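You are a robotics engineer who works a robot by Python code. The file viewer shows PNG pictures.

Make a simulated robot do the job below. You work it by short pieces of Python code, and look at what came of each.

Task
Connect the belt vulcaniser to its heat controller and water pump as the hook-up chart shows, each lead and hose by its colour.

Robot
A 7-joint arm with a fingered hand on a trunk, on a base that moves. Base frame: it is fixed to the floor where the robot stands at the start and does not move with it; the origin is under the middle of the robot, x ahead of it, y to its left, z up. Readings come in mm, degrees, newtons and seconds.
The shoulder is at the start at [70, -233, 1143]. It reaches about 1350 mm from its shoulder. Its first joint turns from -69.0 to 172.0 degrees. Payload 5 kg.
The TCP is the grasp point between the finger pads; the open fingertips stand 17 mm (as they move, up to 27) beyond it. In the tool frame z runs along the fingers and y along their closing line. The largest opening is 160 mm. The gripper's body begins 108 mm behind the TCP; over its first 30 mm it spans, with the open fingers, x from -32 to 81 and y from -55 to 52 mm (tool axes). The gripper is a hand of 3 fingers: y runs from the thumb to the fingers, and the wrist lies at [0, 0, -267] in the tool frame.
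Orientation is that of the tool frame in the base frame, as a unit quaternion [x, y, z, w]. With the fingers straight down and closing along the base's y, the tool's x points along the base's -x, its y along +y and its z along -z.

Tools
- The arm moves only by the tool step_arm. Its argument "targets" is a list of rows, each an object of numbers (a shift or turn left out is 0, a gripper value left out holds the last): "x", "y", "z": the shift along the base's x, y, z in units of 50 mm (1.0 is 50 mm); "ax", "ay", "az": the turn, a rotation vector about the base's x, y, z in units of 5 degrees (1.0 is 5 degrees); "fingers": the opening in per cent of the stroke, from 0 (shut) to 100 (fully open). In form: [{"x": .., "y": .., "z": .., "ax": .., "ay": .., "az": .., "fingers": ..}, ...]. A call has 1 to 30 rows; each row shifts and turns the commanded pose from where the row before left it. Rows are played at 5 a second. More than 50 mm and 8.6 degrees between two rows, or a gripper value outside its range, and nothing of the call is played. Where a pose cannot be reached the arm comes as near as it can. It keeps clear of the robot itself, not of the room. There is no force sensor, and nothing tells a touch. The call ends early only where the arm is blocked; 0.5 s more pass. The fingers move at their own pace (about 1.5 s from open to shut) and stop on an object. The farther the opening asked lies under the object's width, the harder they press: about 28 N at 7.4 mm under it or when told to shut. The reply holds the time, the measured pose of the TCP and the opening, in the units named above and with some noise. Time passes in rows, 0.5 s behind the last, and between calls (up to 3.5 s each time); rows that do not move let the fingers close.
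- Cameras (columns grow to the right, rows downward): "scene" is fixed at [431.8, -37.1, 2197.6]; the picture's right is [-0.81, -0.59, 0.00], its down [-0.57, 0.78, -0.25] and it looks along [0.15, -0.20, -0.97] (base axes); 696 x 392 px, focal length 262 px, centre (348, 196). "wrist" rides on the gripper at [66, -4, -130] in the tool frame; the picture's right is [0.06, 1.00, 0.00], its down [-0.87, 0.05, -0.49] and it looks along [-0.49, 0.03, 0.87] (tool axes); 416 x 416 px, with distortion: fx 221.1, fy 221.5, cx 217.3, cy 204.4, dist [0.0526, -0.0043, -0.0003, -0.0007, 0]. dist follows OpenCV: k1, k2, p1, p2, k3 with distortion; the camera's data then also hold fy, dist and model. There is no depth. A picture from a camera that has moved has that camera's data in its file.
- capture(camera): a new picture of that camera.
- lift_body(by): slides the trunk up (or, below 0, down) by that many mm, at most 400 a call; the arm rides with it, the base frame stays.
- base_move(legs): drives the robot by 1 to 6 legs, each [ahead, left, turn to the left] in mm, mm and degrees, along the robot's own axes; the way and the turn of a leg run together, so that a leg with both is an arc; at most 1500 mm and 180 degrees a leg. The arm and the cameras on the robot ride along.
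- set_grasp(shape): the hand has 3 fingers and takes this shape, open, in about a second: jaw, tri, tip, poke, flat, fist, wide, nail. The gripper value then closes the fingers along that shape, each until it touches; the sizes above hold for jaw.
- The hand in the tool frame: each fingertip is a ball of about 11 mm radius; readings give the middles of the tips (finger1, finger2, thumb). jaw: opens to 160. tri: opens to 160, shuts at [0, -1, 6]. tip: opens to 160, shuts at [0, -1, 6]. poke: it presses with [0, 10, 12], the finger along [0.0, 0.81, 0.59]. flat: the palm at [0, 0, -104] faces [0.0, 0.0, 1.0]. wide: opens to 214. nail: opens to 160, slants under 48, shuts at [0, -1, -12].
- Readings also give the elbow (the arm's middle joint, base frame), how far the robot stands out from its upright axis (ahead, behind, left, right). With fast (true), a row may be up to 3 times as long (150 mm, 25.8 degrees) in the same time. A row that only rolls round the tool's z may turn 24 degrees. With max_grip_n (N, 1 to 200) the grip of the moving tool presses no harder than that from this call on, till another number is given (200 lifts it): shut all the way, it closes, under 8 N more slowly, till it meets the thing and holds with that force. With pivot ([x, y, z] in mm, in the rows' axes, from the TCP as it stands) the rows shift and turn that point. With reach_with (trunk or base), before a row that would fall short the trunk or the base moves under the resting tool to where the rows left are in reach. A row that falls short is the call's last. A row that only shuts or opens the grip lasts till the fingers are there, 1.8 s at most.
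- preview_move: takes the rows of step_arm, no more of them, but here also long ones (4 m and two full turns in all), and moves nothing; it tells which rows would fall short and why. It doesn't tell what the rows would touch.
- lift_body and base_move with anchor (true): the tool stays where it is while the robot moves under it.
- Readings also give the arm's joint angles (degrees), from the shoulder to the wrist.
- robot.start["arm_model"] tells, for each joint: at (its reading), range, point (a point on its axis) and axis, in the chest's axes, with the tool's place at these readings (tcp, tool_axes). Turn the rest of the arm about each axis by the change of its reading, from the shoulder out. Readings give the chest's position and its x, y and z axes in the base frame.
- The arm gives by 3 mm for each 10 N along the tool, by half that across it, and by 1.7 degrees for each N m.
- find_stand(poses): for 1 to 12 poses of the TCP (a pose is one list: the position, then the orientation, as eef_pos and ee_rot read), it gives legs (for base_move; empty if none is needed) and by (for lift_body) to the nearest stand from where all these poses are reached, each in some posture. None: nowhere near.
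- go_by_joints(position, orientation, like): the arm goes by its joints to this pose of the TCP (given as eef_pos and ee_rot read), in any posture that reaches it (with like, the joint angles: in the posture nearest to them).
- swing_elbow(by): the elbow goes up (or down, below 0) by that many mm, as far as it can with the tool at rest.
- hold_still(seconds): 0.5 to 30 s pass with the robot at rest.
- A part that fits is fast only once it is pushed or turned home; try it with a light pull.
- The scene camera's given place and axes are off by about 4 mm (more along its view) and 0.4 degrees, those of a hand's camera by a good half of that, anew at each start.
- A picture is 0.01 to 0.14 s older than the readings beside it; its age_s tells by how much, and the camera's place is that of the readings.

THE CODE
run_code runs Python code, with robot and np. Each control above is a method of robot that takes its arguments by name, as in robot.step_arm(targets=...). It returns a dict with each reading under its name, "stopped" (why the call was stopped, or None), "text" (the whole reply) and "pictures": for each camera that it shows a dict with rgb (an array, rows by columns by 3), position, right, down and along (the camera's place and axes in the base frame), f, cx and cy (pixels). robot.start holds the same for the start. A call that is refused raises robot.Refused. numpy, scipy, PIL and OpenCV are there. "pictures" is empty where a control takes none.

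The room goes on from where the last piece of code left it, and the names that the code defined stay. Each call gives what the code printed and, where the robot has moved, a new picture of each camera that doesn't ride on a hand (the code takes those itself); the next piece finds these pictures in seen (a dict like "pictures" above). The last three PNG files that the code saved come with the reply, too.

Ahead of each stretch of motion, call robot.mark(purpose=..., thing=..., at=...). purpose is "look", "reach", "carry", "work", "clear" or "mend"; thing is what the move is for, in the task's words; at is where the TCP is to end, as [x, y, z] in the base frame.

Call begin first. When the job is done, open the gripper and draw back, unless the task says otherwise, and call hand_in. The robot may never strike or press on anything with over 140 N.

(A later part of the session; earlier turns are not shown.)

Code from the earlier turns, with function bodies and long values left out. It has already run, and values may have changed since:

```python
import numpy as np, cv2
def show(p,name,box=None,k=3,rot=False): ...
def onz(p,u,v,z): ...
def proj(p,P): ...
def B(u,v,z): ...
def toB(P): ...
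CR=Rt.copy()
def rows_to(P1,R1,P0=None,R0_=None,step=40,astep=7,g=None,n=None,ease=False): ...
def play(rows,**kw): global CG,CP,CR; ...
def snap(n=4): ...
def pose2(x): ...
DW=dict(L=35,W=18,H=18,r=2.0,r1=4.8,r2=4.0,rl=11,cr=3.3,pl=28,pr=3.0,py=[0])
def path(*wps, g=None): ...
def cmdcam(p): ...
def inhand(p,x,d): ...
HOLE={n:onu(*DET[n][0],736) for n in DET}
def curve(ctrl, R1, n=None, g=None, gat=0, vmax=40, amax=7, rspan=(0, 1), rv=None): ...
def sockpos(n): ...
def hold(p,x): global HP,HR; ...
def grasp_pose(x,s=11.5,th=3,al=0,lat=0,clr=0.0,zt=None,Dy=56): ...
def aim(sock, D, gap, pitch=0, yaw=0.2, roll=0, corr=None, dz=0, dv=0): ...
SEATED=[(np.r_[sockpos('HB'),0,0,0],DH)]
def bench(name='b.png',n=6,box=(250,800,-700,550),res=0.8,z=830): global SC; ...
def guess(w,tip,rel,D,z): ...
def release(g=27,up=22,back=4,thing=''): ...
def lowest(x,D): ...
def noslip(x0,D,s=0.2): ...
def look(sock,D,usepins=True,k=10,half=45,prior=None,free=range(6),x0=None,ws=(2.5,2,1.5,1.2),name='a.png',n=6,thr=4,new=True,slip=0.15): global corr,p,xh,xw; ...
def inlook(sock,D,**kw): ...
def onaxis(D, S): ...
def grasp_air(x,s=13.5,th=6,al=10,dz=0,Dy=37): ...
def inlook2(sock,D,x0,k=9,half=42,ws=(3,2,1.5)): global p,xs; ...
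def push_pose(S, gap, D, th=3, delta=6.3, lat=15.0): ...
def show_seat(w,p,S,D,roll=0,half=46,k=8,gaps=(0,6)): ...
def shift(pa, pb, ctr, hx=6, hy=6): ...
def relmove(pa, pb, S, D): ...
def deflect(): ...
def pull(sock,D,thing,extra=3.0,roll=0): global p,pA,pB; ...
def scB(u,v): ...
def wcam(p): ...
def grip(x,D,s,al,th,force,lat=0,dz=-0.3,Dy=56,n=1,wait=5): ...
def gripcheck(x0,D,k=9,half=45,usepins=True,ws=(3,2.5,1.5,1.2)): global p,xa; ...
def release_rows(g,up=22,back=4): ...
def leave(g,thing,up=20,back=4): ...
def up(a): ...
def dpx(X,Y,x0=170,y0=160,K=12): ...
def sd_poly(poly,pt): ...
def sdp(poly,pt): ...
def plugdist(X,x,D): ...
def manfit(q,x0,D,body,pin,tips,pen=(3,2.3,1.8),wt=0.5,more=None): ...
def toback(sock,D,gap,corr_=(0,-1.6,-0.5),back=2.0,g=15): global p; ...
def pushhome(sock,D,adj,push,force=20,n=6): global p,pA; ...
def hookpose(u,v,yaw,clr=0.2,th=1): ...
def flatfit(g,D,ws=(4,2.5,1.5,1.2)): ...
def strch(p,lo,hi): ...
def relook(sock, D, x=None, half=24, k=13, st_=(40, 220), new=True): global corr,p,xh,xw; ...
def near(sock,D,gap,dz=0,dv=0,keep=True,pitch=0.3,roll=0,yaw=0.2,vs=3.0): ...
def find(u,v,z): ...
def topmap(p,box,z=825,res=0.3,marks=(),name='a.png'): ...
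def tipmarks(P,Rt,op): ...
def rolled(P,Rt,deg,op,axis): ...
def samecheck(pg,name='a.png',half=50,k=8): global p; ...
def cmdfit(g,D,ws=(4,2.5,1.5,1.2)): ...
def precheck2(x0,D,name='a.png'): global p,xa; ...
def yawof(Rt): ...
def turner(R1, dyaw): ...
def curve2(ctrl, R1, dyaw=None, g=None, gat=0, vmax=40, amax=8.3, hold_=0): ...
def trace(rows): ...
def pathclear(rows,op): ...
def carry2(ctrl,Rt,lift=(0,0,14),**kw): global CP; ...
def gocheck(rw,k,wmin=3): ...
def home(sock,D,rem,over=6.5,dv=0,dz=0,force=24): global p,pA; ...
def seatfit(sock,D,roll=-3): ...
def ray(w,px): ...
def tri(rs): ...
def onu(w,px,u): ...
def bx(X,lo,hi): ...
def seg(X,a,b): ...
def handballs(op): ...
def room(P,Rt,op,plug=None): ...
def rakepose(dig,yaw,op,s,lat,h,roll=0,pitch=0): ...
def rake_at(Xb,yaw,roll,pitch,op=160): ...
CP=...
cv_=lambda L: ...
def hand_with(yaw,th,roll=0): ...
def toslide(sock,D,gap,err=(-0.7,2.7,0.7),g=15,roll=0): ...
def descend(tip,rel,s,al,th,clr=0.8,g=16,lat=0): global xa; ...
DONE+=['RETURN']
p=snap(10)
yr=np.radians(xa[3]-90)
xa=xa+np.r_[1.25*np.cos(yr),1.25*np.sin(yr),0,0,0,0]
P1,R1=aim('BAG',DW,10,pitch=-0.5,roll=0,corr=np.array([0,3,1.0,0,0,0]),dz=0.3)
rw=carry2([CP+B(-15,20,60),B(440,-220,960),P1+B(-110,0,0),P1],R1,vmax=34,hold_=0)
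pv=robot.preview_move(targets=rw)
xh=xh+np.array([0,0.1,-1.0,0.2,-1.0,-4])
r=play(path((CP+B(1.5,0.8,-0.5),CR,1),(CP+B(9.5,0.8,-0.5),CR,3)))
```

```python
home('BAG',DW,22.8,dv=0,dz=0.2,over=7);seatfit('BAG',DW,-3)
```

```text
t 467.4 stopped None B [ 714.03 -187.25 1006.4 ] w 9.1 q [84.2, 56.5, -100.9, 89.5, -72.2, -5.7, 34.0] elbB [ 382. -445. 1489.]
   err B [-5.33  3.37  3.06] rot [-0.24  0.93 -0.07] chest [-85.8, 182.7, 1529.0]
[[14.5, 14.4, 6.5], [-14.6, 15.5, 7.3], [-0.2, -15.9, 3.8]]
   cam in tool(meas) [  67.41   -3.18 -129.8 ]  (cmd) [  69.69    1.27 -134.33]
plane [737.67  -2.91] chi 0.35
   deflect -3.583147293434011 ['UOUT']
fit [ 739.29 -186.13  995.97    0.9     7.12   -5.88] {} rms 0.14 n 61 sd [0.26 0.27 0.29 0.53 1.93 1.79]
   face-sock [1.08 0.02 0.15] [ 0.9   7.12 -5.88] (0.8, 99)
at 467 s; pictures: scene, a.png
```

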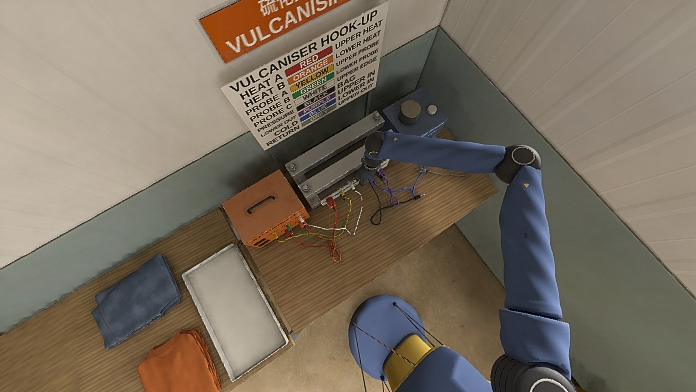

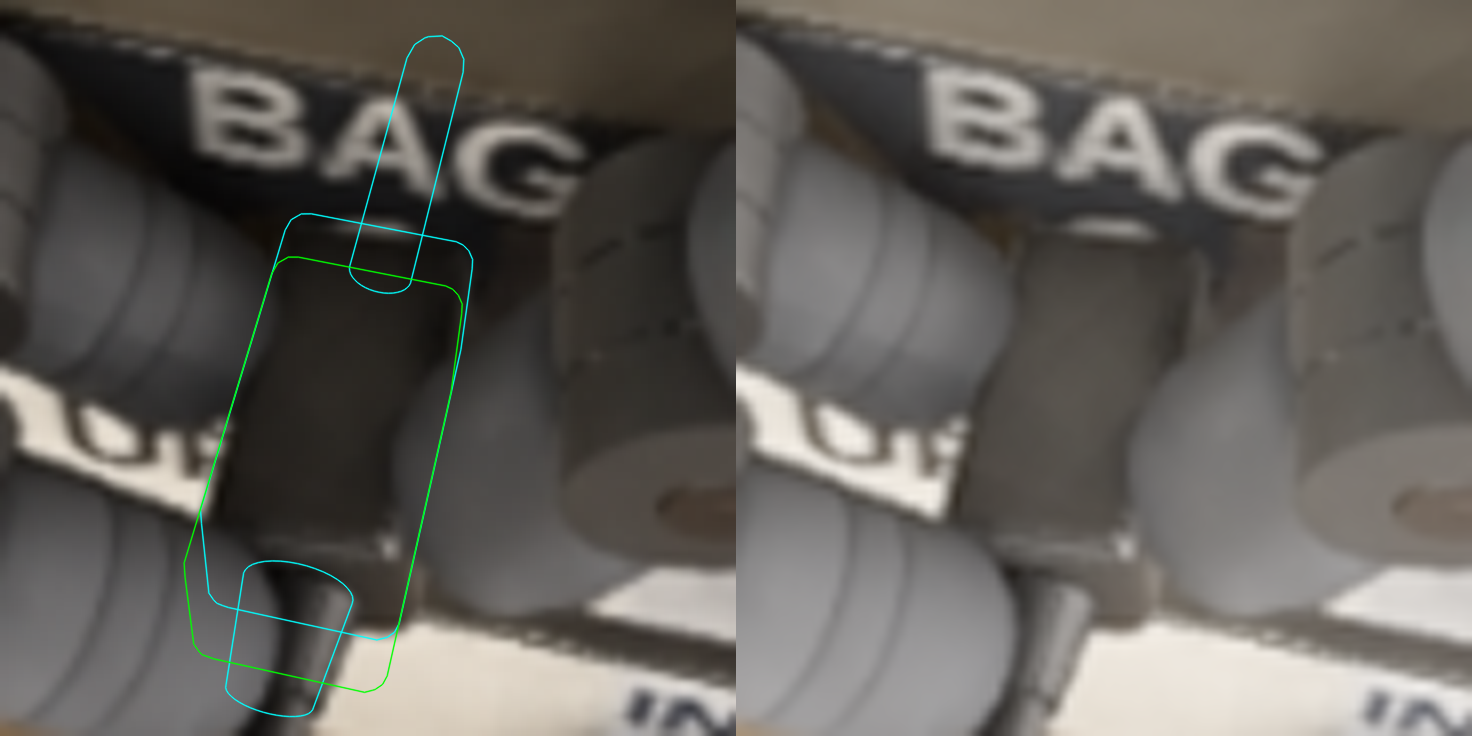

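```python
pull('BAG',DW,'black hose at BAG',extra=6.5)
show(p,'c.png',k=3,rot=True)
bench('b.png',n=12,box=(250,800,-760,0),res=0.5)
```

```text
t 468.2 stopped None B [ 711.53 -186.59 1006.7 ] w 9.1 q [84.1, 57.1, -100.7, 90.7, -72.0, -6.4, 34.6] elbB [ 376. -449. 1489.]
   err B [2.26 4.03 3.36] rot [-0.2   0.35 -0.18] chest [-83.0, 181.3, 1528.9]
   cam in tool(meas) [  66.93   -4.62 -129.51]  (cmd) [  62.95   -0.51 -133.16]
plane [737.65  -2.76] chi 0.35
   panel moved 0.69 plug moved 0.66 plug toward panel -0.03
   deflection now 3.1
at 468 s; pictures: scene, a.png, c.png, b.png
```

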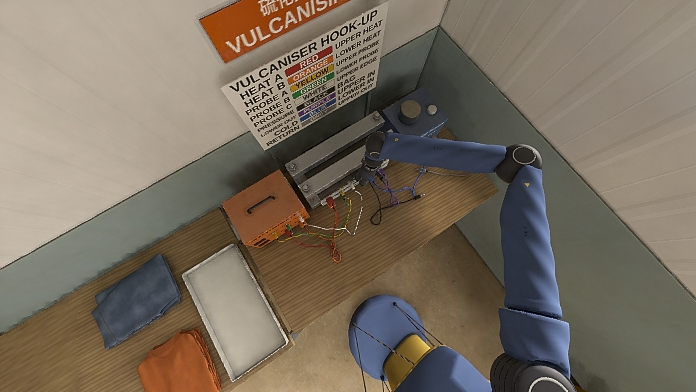

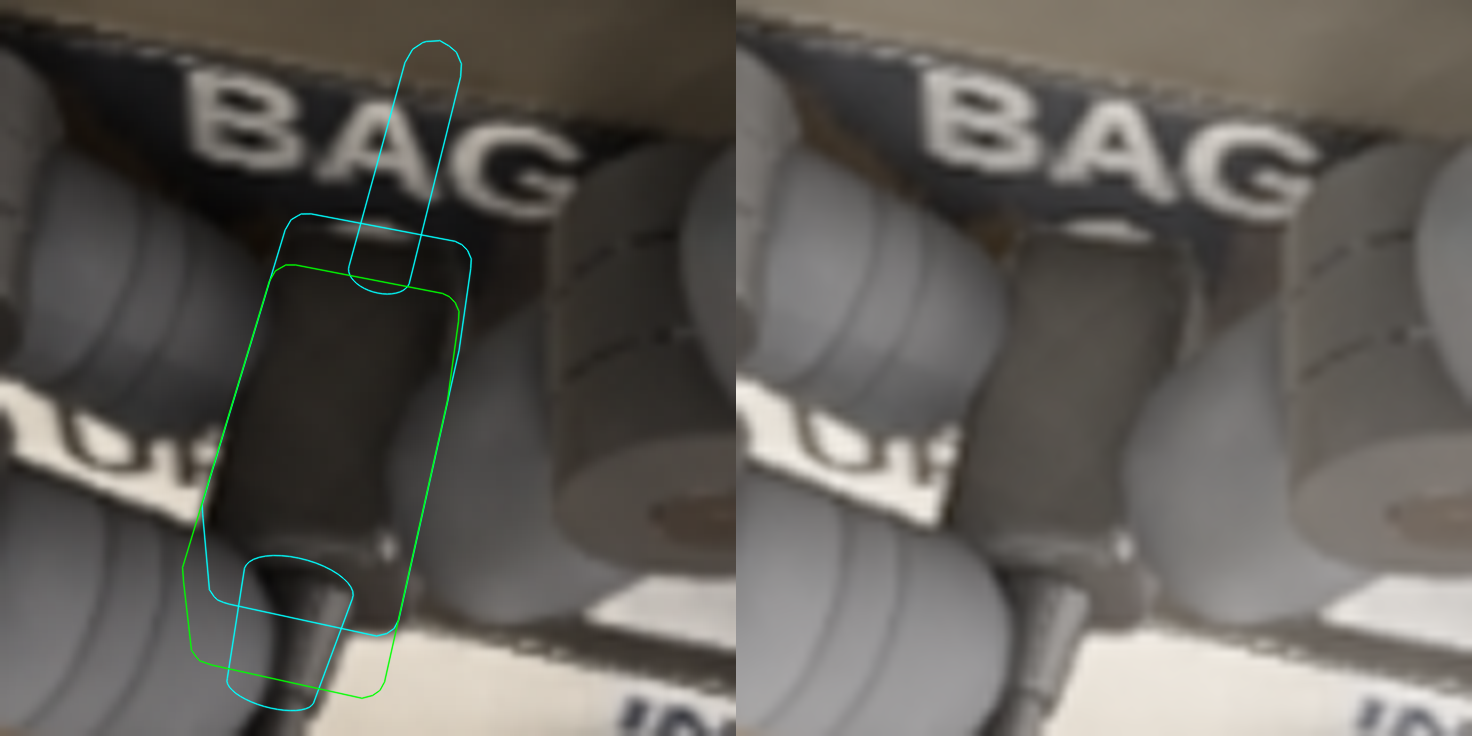

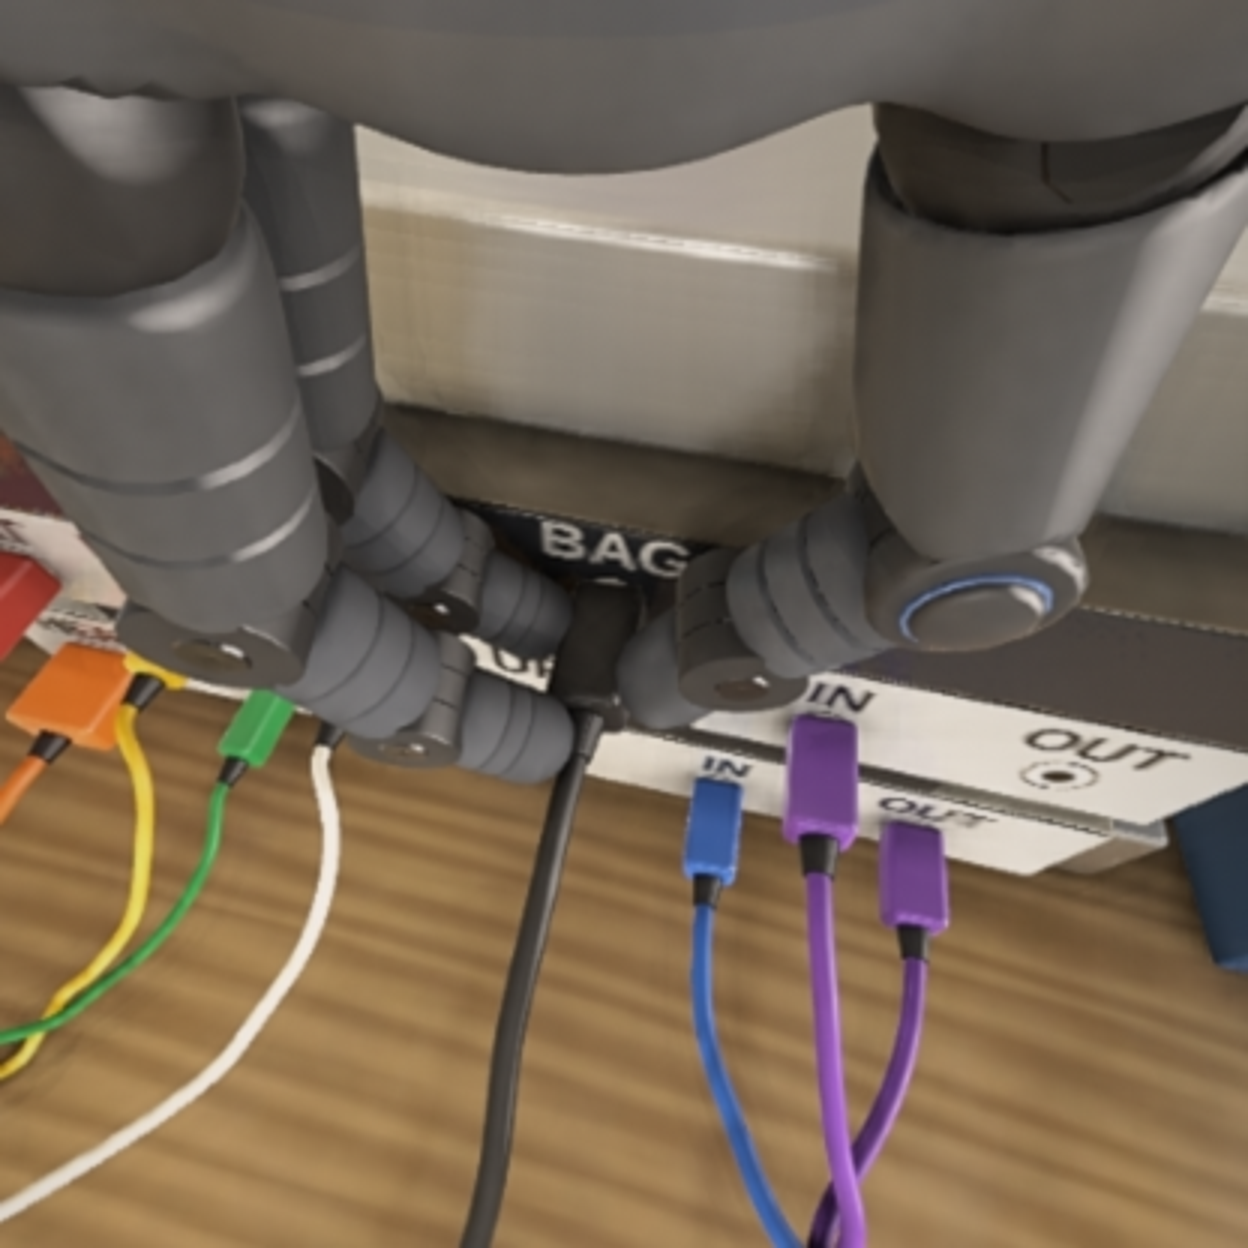

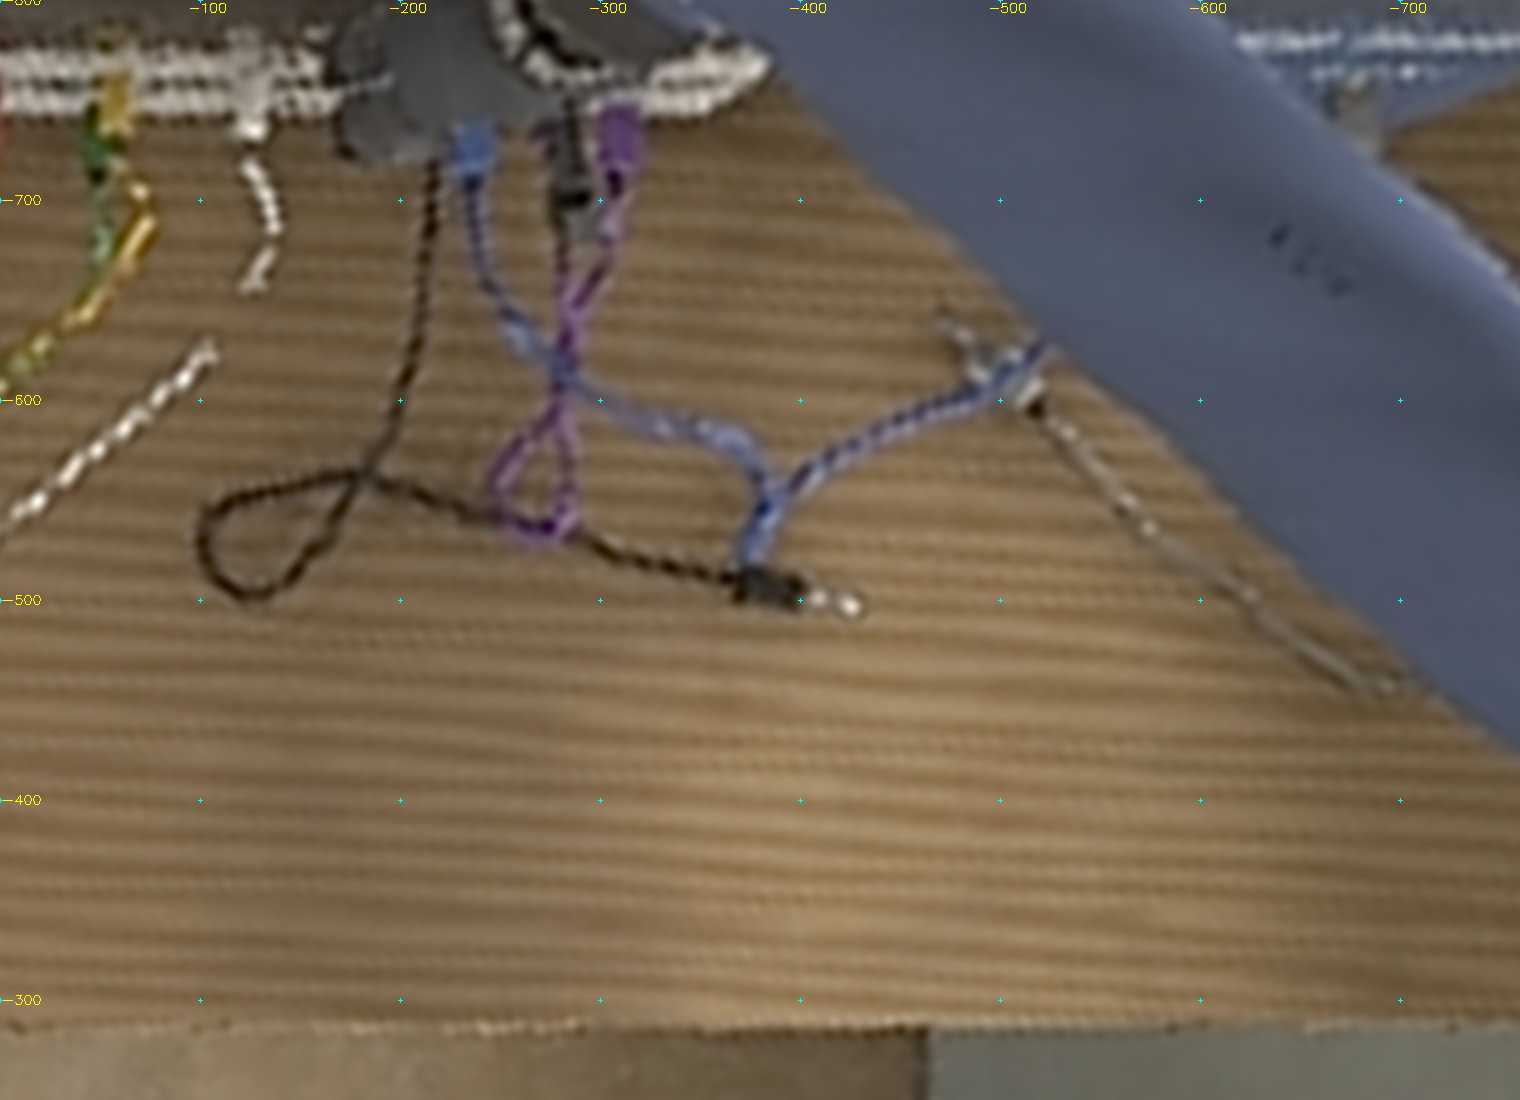

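```python
DONE+=['BAG'];SEATED.append((np.r_[sockpos('BAG'),0,0,0],DW));pbag=p
leave(15,'black hose at BAG',up=24,back=8)
Rg=hand_with(-100,2);Ppre=B(512,-362,890)
rw=curve2([CP+B(-70,-30,10),Ppre+[0,0,110],Ppre],Rg,g=8,vmax=40,hold_=1)
print(len(rw),[min(list(room(a,b,24).values())[:6]) for a,b in trace(rw)]);print([toB(a).round(0).tolist() for a,b in trace(rw)]);pv=robot.preview_move(targets=rw);print(pv['text'])
if pv['text'].startswith('every row'):
    robot.mark(purpose='reach',thing='free black hose plug',at=B(512,-350,840).tolist())
    r=play(rw)
    p=snap(8);show(p,'b.png',k=3,rot=True);topmap(p,(420,620,-500,-270),z=828,res=0.22)
```

```text
t 470.1 stopped None B [ 702.38 -187.28 1030.7 ] w 23.7 q [85.4, 58.5, -99.7, 93.6, -73.9, -6.6, 35.9] elbB [ 369. -461. 1497.]
   err B [1.11 3.33 3.36] rot [-0.36  0.07 -0.08] chest [-82.9, 181.2, 1528.8]
17 [8.7, 10.9, 14.5, 23.5, 38.7, 52.8, 69.6, 82.9, 92.6, 104.9, 111.7, 106.3, 98.9, 91.2, 84.1, 78.2, 73.1]
[[692.0, -195.0, 1028.0], [680.0, -202.0, 1029.0], [667.0, -211.0, 1029.0], [652.0, -222.0, 1027.0], [636.0, -235.0, 1024.0], [620.0, -249.0, 1020.0], [604.0, -265.0, 1015.0], [587.0, -281.0, 1007.0], [572.0, -296.0, 998.0], [557.0, -312.0, 988.0], [544.0, -326.0, 975.0], [533.0, -339.0, 961.0], [524.0, -348.0, 945.0], [518.0, -356.0, 929.0], [514.0, -360.0, 913.0], [512.0, -362.0, 900.0], [512.0, -362.0, 890.0]]
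every row is in reach
fingertips at the last pose, as now bent (base frame): [[380.0, -516.0, 885.0], [365.0, -542.0, 886.0], [332.0, -505.0, 887.0]]
t 473.9 stopped None B [ 514.14 -358.28  889.7 ] w 13.3 q [70.7, 76.4, -100.8, 102.4, -63.6, -11.9, 134.8] elbB [ 219. -570. 1460.]
   err B [ 2.14  3.72 -0.3 ] rot [0.18 0.54 0.12] chest [-84.6, 180.2, 1522.3]
   cam in tool(meas) [  65.86   -5.82 -130.73]  (cmd) [  69.71   -3.25 -130.71]
at 474 s; pictures: scene, b.png, a.png
```

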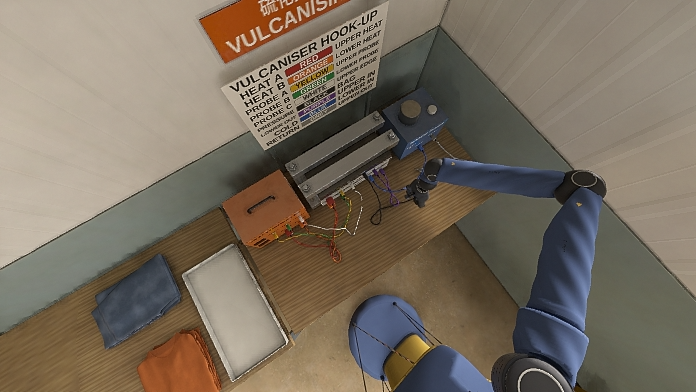

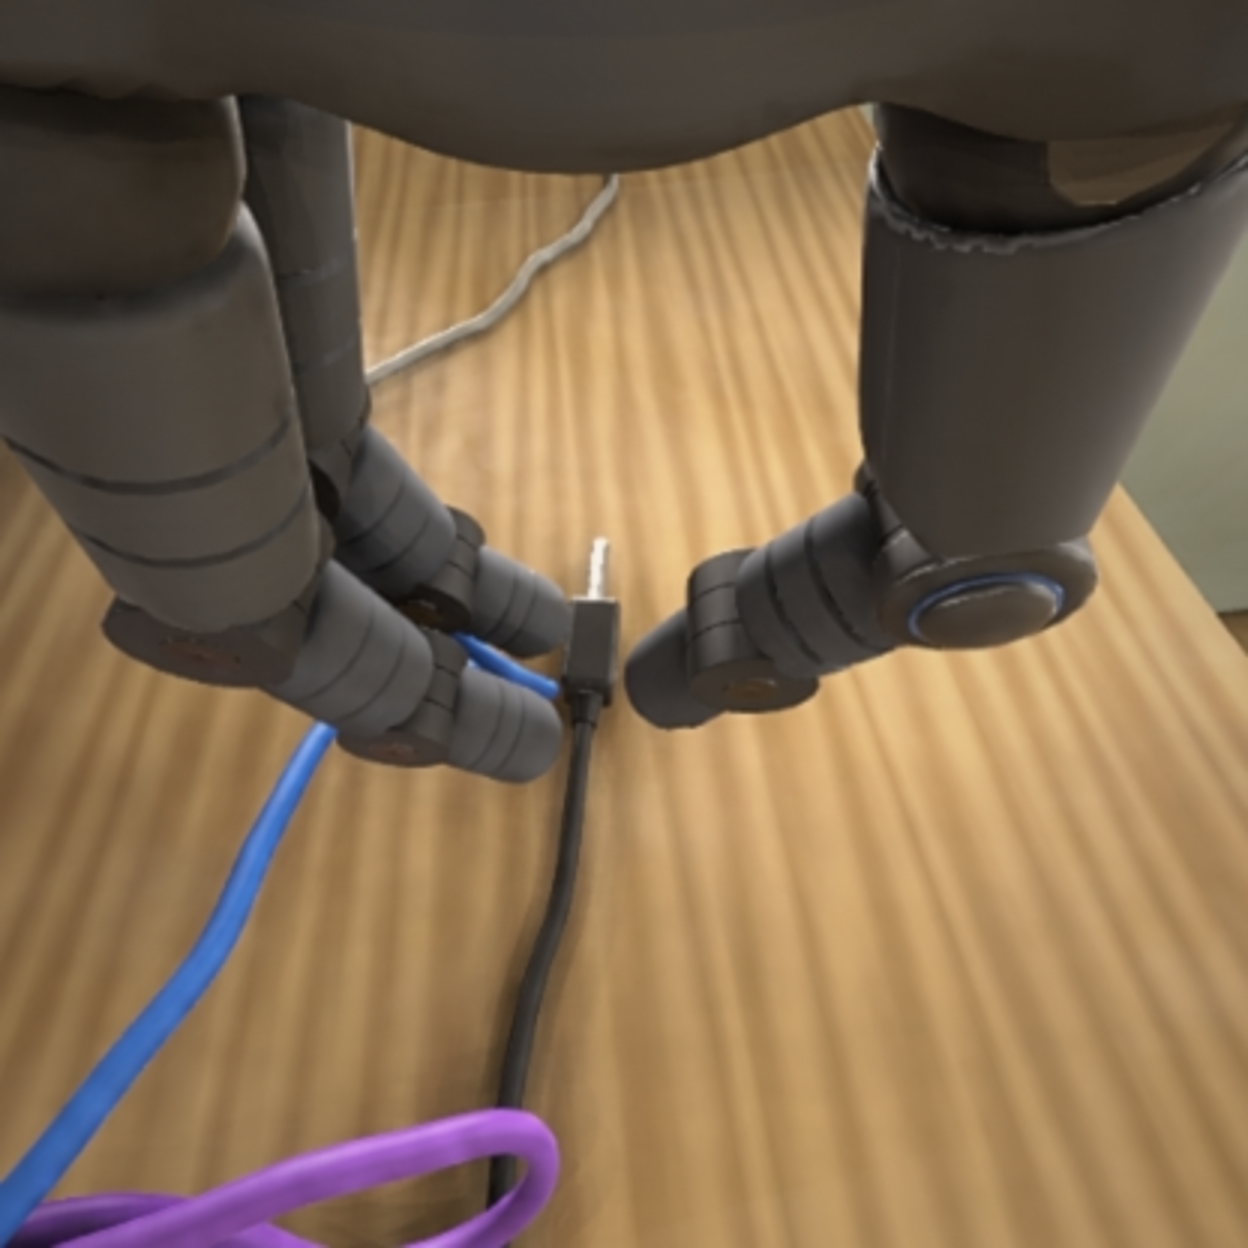

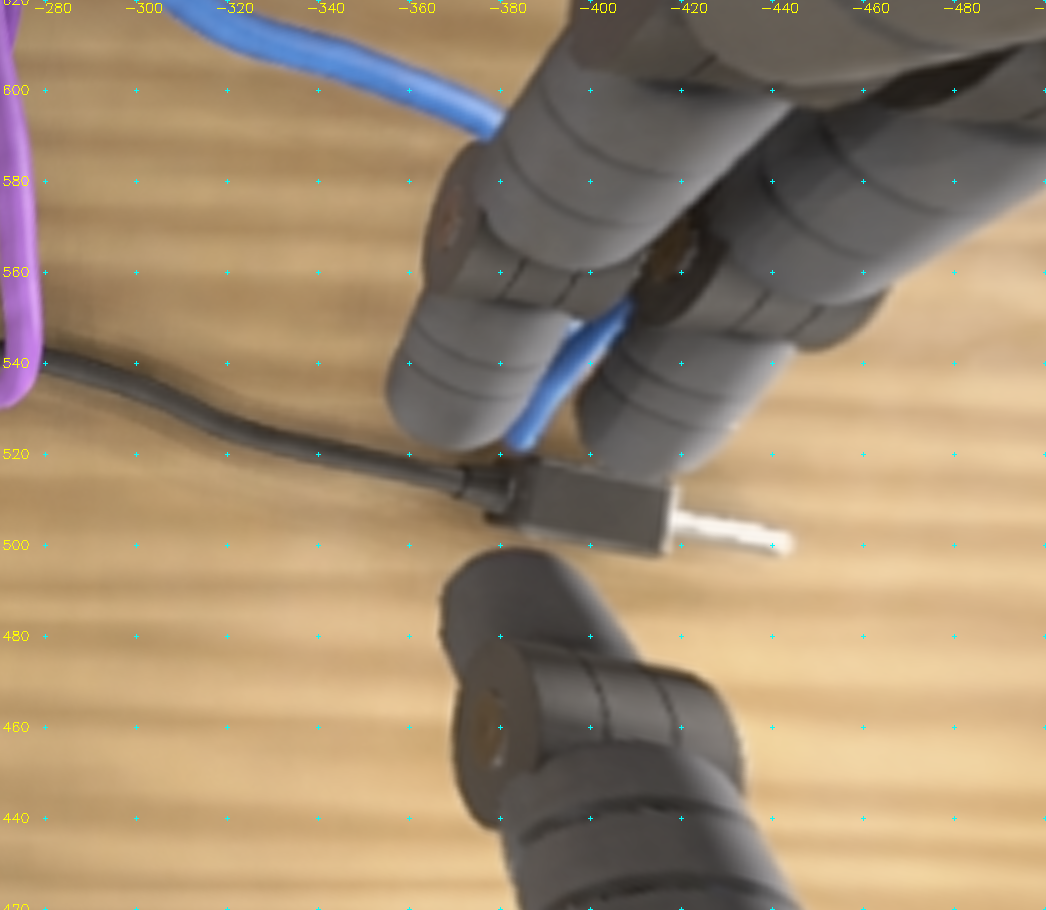

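```python
q=cmdcam(p);g=guess(q,(601,538),(584,727),DW,830.5);print(g)
Ph,Rh=grasp_pose(g,s=50,al=0,th=1,clr=0.3,Dy=34,lat=0)
robot.mark(purpose='work',thing='draw the black plug away from the blue hose',at=(Ph+B(-46,6,0)).tolist())
rw=curve([Ph+B(0,0,35),Ph+B(0,0,15),Ph],Rh,vmax=16)+rows_to(Ph+B(-47,6,-0.5),Rh,Ph,Rh,n=6)
print(toB(Ph))
r=play(rw);print(r['fingertips'])
p=snap(8);show(p,'b.png',k=3,rot=True)
```

```text
len 74.3
[ 505.41 -416.31  830.5  -100.78    0.      0.  ]
[ 517.61 -352.25  839.06]
t 476.4 stopped None B [ 474.34 -343.34  840.4 ] w 13.2 q [64.4, 76.4, -101.1, 104.4, -57.0, -14.9, 136.0] elbB [ 211. -569. 1444.]
   err B [3.73 2.91 1.84] rot [-0.04  0.37 -0.01] chest [-84.8, 180.6, 1522.3]
[[15.0, 17.0, 6.3], [-15.2, 17.7, 5.7], [-0.7, -17.4, 5.3]]
   cam in tool(meas) [  66.48   -7.55 -129.87]  (cmd) [  70.27   -3.61 -131.68]
at 476 s; pictures: scene, b.png
```

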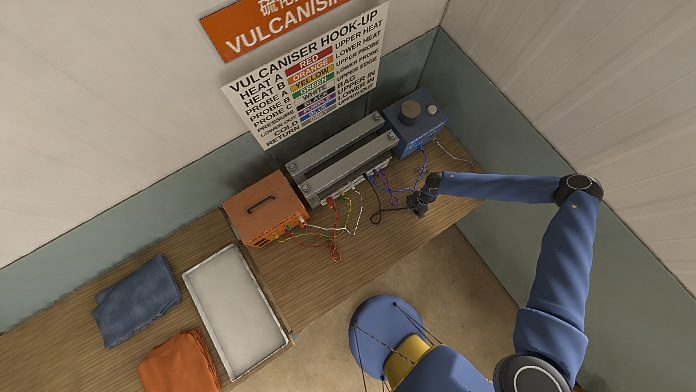

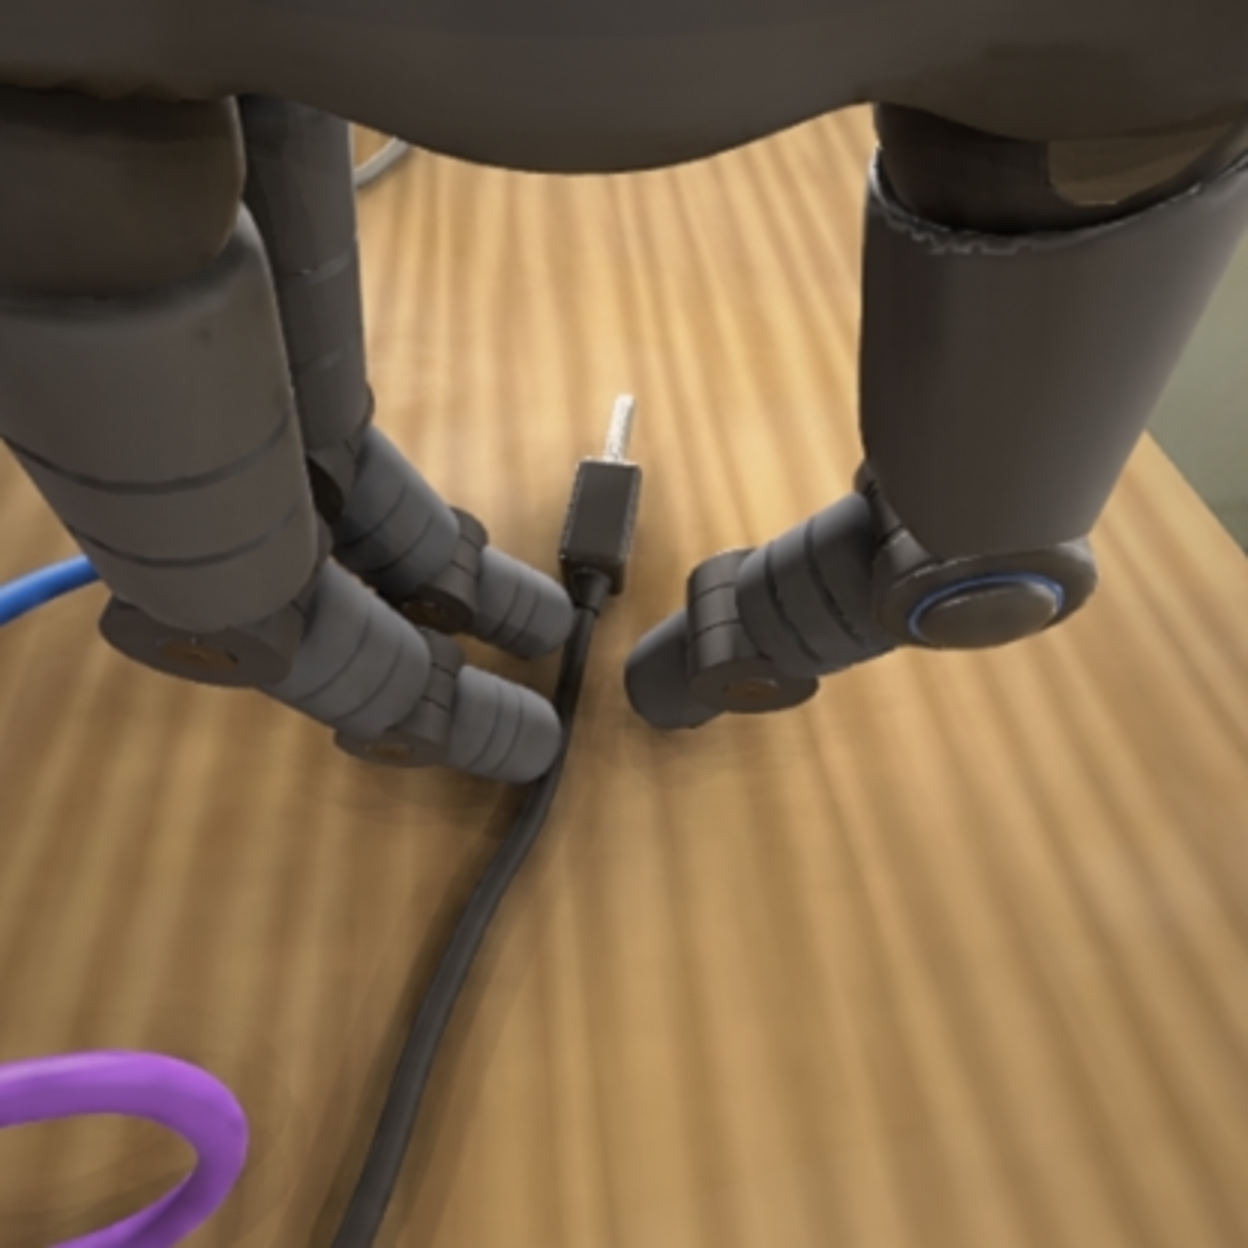

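```python
q=cmdcam(p);g=guess(q,(626,396),(585,612),DW,829.0);xa=cmdfit(g,DW);print(g,xa)
xa[:2]=g[:2];xa[3]=(xa[3]+g[3])/2
Pg,Rg=grasp_pose(xa,s=11.7,al=8,th=4.5,clr=0.0,Dy=38);print(toB(Pg-CP))
robot.mark(purpose='reach',thing='free black hose plug',at=Pg.tolist())
r=play([dict(fingers=16,z=0.04),{}]+curve([CP+(Pg-CP)*0.5+[0,0,0],Pg-[0,0,2]],Rg,vmax=12))
precheck2(xa,DW);print(xa)
```

```text
len 78.9
fit [ 458.31 -407.37  829.04 -105.86    0.      0.  ] {} rms 0.16 n 155 sd [0.09 0.17 0.26]
[ 457.55 -410.45  829.   -105.99    0.      0.  ] [ 458.31 -407.37  829.04 -105.86    0.      0.  ]
[ -7.33 -40.3    1.29]
t 478.2 stopped None B [ 463.44 -381.39  841.8 ] w 25.2 q [65.1, 77.5, -102.4, 102.9, -58.5, -15.7, 131.6] elbB [ 199. -573. 1452.]
   err B [0.16 5.16 1.95] rot [ 0.31  0.35 -0.05] chest [-83.9, 180.8, 1523.0]
   cam in tool(meas) [  66.18   -3.17 -129.35]  (cmd) [  70.55   -2.84 -132.  ]
fit [ 458.22 -406.87  828.72 -105.26    0.      0.  ] {} rms 0.19 n 23 sd [0.33 0.74 0.48]
   tips in plug frame [[-38.6, 19.2, 4.1], [-8.7, 25.0, 6.1], [-17.6, -25.8, 5.7]]
[ 458.22 -406.87  828.72 -105.26    0.      0.  ]
at 478 s; pictures: scene, a.png
```

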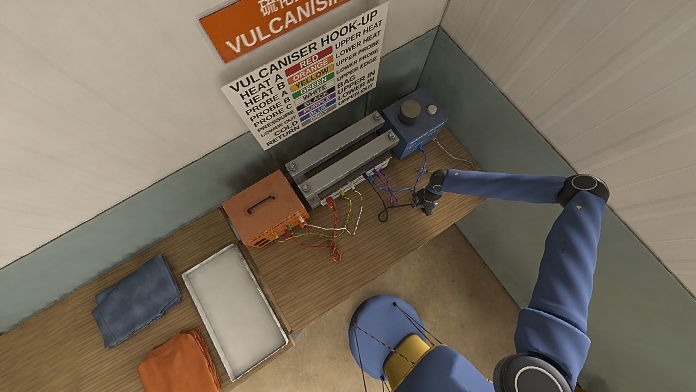

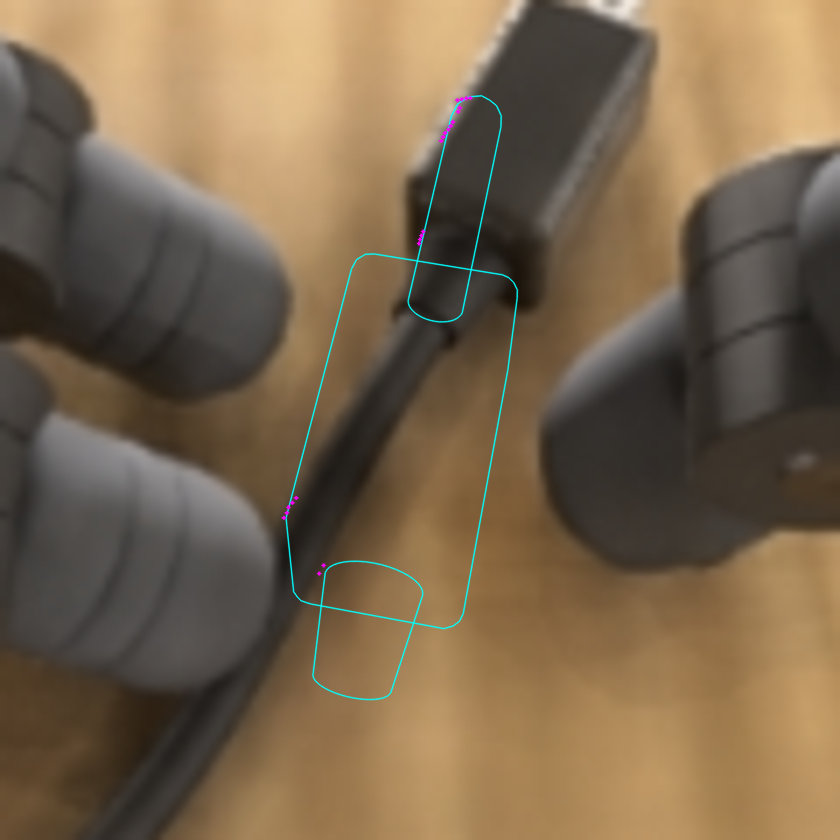

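```python
q=cmdcam(p);show(p,'c.png',k=2,rot=True)
c=proj(q,pose2(xa)[0]+pose2(xa)[1]@np.array([-DW['L']/2+3,0,0]))[0];x0_,y0_=int(c[0]-60),int(c[1]-60)
px=lambda X,Y:(x0_+120-X/7-0.5,y0_+120-Y/7-0.5)
a_=toB(onz(q,*px(428,325),828.7));b_=toB(onz(q,*px(592,18),837.5));yA=np.degrees(np.arctan2(b_[1]-a_[1],b_[0]-a_[0]));print(a_,b_,yA)
g=np.array([b_[0],b_[1],828.7,yA,0,0])
Pg,Rg=grasp_pose(g,s=11.7,al=8,th=4.5,clr=0.0,Dy=38);Ppre=Pg+[0,0,26]
robot.mark(purpose='mend',thing='free black hose plug, dragged ahead by its hose',at=Pg.tolist())
rw=curve([CP+B(3,0,24),Ppre+[0,0,8],Ppre],Rg,vmax=14,rspan=(0.25,1));print(robot.preview_move(targets=rw)['text'])
r=play(rw)
p=snap(8);show(p,'b.png',k=3,rot=True)
```

```text
[ 459.29 -404.45  828.7 ] [ 437.47 -440.05  837.5 ] -121.49954322621477
every row is in reach
fingertips at the last pose, as now bent (base frame): [[300.0, -553.0, 860.0], [280.0, -575.0, 862.0], [256.0, -531.0, 863.0]]
t 479.6 stopped None B [ 451.47 -415.78  867.2 ] w 25.8 q [65.0, 81.4, -100.0, 103.5, -60.8, -13.0, 144.5] elbB [ 170. -588. 1468.]
   err B [2.06 2.79 1.35] rot [ 0.57  0.23 -0.29] chest [-84.4, 180.3, 1523.0]
   cam in tool(meas) [  66.04   -5.05 -129.59]  (cmd) [  68.34   -2.97 -131.73]
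at 480 s; pictures: scene, c.png, b.png
```

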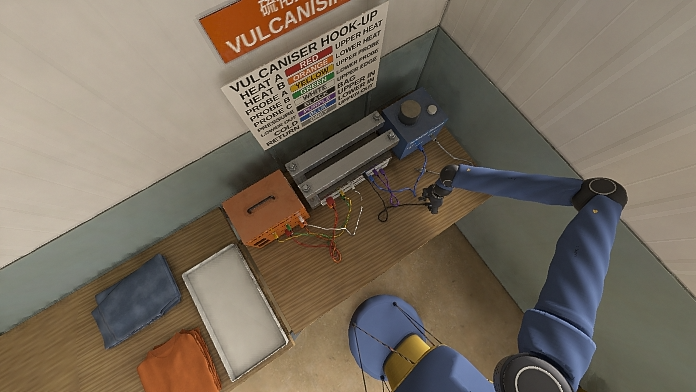

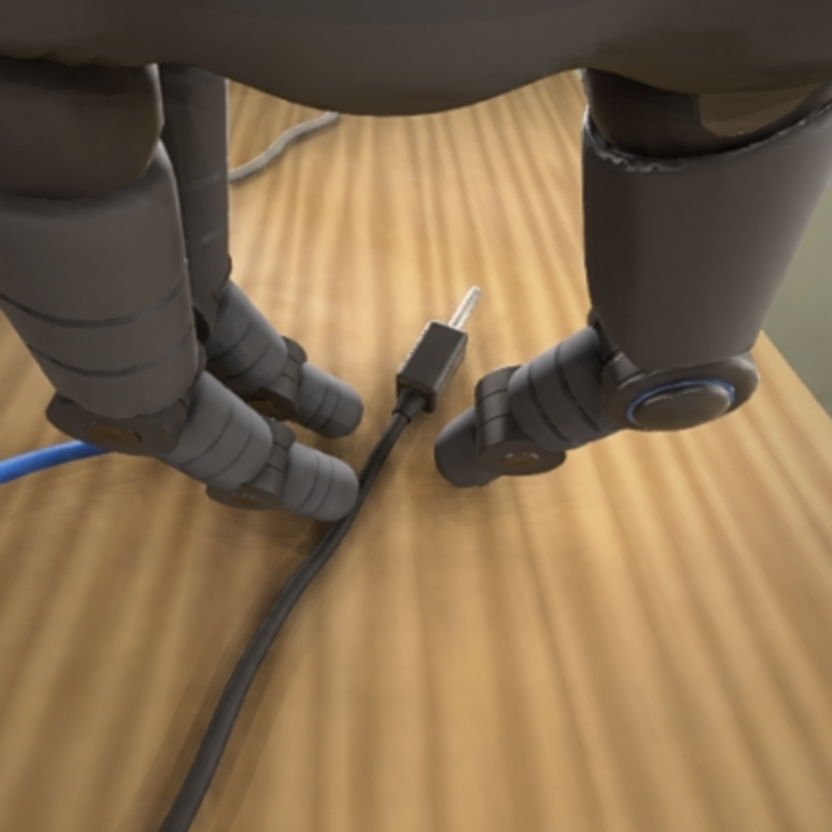

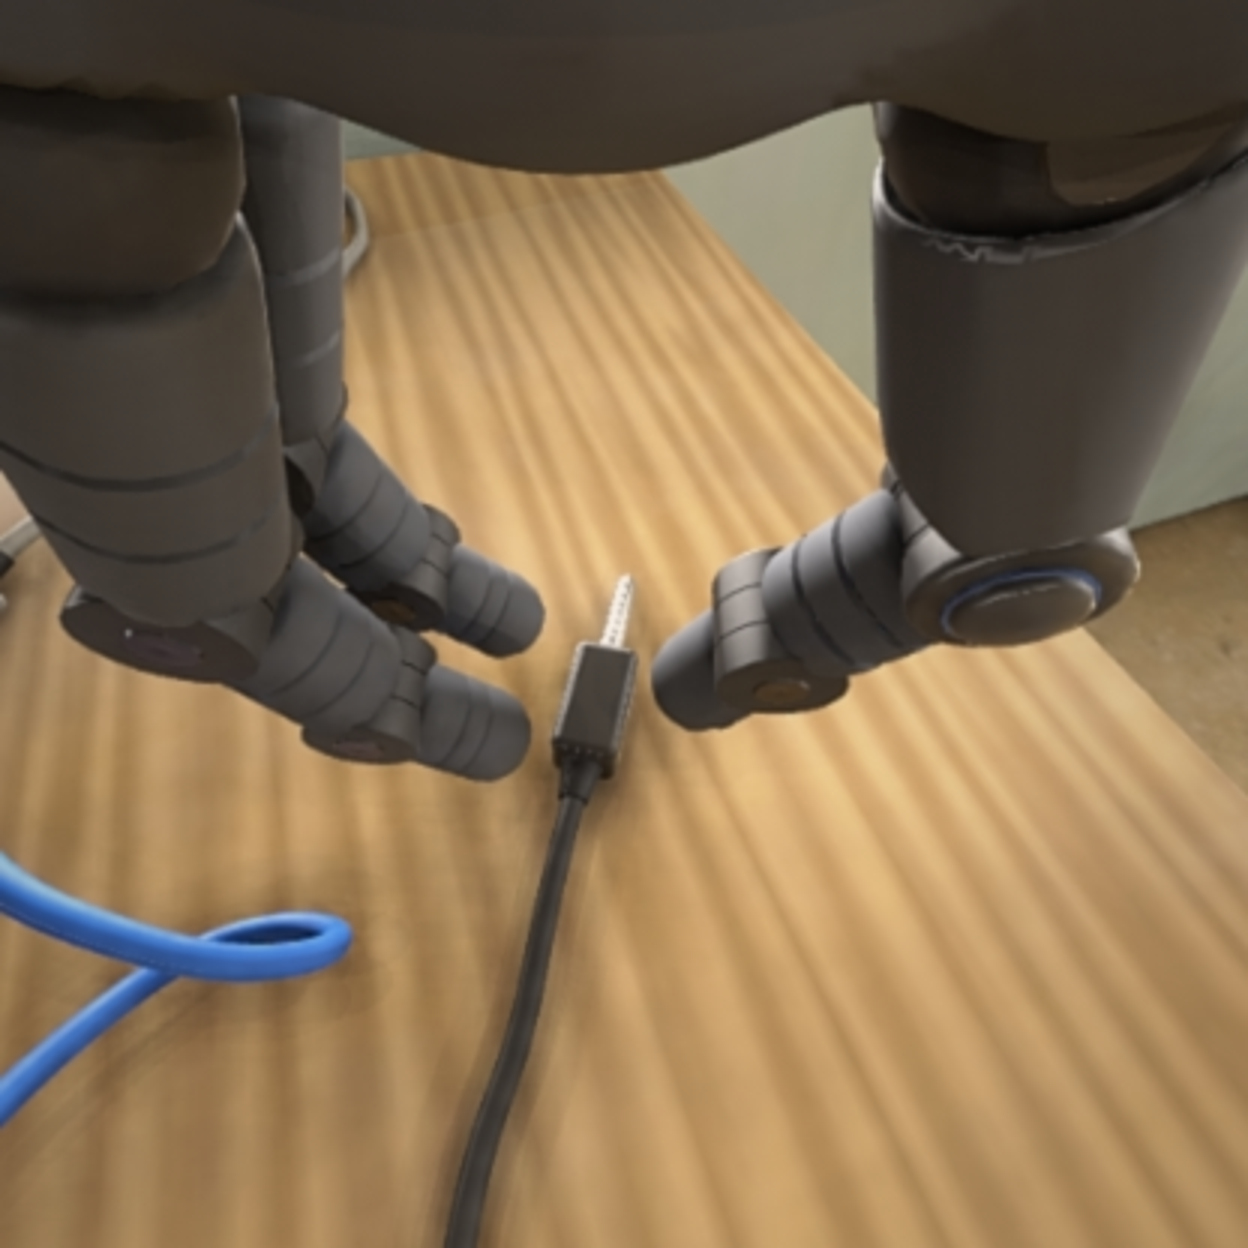

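```python
import inspect
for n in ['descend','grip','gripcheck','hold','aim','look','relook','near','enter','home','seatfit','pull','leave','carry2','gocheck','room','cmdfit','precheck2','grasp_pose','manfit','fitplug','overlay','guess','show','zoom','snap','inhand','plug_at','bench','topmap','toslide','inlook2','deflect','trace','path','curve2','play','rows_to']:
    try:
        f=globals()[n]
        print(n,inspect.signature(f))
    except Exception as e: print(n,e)
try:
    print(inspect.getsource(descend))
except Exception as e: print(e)
p=snap()
show(p,'w',3)
print(toB(CP),yawof(CR))
```

```text
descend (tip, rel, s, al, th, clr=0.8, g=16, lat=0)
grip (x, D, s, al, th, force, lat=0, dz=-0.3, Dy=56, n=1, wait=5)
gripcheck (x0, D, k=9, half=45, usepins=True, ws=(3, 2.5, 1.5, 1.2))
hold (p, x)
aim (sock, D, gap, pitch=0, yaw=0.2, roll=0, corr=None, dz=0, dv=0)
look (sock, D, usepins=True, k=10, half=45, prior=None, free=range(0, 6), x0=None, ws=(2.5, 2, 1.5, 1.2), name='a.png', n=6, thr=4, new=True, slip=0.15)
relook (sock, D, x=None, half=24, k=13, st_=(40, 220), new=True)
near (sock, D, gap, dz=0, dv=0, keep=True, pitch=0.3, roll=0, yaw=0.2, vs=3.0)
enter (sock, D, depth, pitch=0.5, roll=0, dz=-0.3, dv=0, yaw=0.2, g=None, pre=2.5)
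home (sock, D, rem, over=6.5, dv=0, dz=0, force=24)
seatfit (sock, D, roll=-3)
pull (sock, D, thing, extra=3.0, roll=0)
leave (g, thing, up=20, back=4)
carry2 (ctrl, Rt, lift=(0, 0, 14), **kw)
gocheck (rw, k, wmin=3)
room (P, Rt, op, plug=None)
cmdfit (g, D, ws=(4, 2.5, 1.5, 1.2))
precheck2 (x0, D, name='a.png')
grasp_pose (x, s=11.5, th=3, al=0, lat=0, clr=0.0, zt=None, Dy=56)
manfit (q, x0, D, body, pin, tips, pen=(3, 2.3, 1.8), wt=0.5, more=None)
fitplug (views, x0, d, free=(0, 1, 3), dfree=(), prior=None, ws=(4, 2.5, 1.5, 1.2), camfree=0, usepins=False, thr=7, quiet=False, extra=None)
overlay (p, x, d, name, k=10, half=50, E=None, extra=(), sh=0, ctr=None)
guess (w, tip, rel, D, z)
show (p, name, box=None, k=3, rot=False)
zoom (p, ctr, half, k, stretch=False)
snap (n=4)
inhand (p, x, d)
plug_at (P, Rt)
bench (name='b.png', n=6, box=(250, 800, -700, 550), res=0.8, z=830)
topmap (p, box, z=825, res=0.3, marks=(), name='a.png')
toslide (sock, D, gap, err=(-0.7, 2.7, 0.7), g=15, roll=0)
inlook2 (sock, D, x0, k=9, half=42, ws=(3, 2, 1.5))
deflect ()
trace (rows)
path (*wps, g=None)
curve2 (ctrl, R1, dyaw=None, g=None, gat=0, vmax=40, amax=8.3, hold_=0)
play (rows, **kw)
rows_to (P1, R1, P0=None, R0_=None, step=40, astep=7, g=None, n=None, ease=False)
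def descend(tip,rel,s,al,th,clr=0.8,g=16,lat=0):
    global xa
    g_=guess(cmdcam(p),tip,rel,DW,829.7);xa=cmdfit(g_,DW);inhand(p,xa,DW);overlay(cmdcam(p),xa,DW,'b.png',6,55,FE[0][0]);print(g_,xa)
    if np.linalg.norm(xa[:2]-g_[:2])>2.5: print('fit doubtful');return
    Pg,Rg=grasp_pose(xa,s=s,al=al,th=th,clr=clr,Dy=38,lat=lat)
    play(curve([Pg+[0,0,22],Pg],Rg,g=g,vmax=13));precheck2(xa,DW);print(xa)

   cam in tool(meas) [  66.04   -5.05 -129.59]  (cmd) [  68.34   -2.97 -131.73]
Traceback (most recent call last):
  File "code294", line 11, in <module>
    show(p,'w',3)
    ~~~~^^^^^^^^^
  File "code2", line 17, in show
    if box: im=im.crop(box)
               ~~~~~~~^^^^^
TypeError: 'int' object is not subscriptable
at 480 s; pictures: none, as the robot has not moved
```

```python
show(p,'w.png',k=3,rot=True)
print(toB(CP),yawof(CR))
```

```text
[ 449.41 -418.57  865.85] -113.47512736555663
at 480 s; pictures: w.png
```

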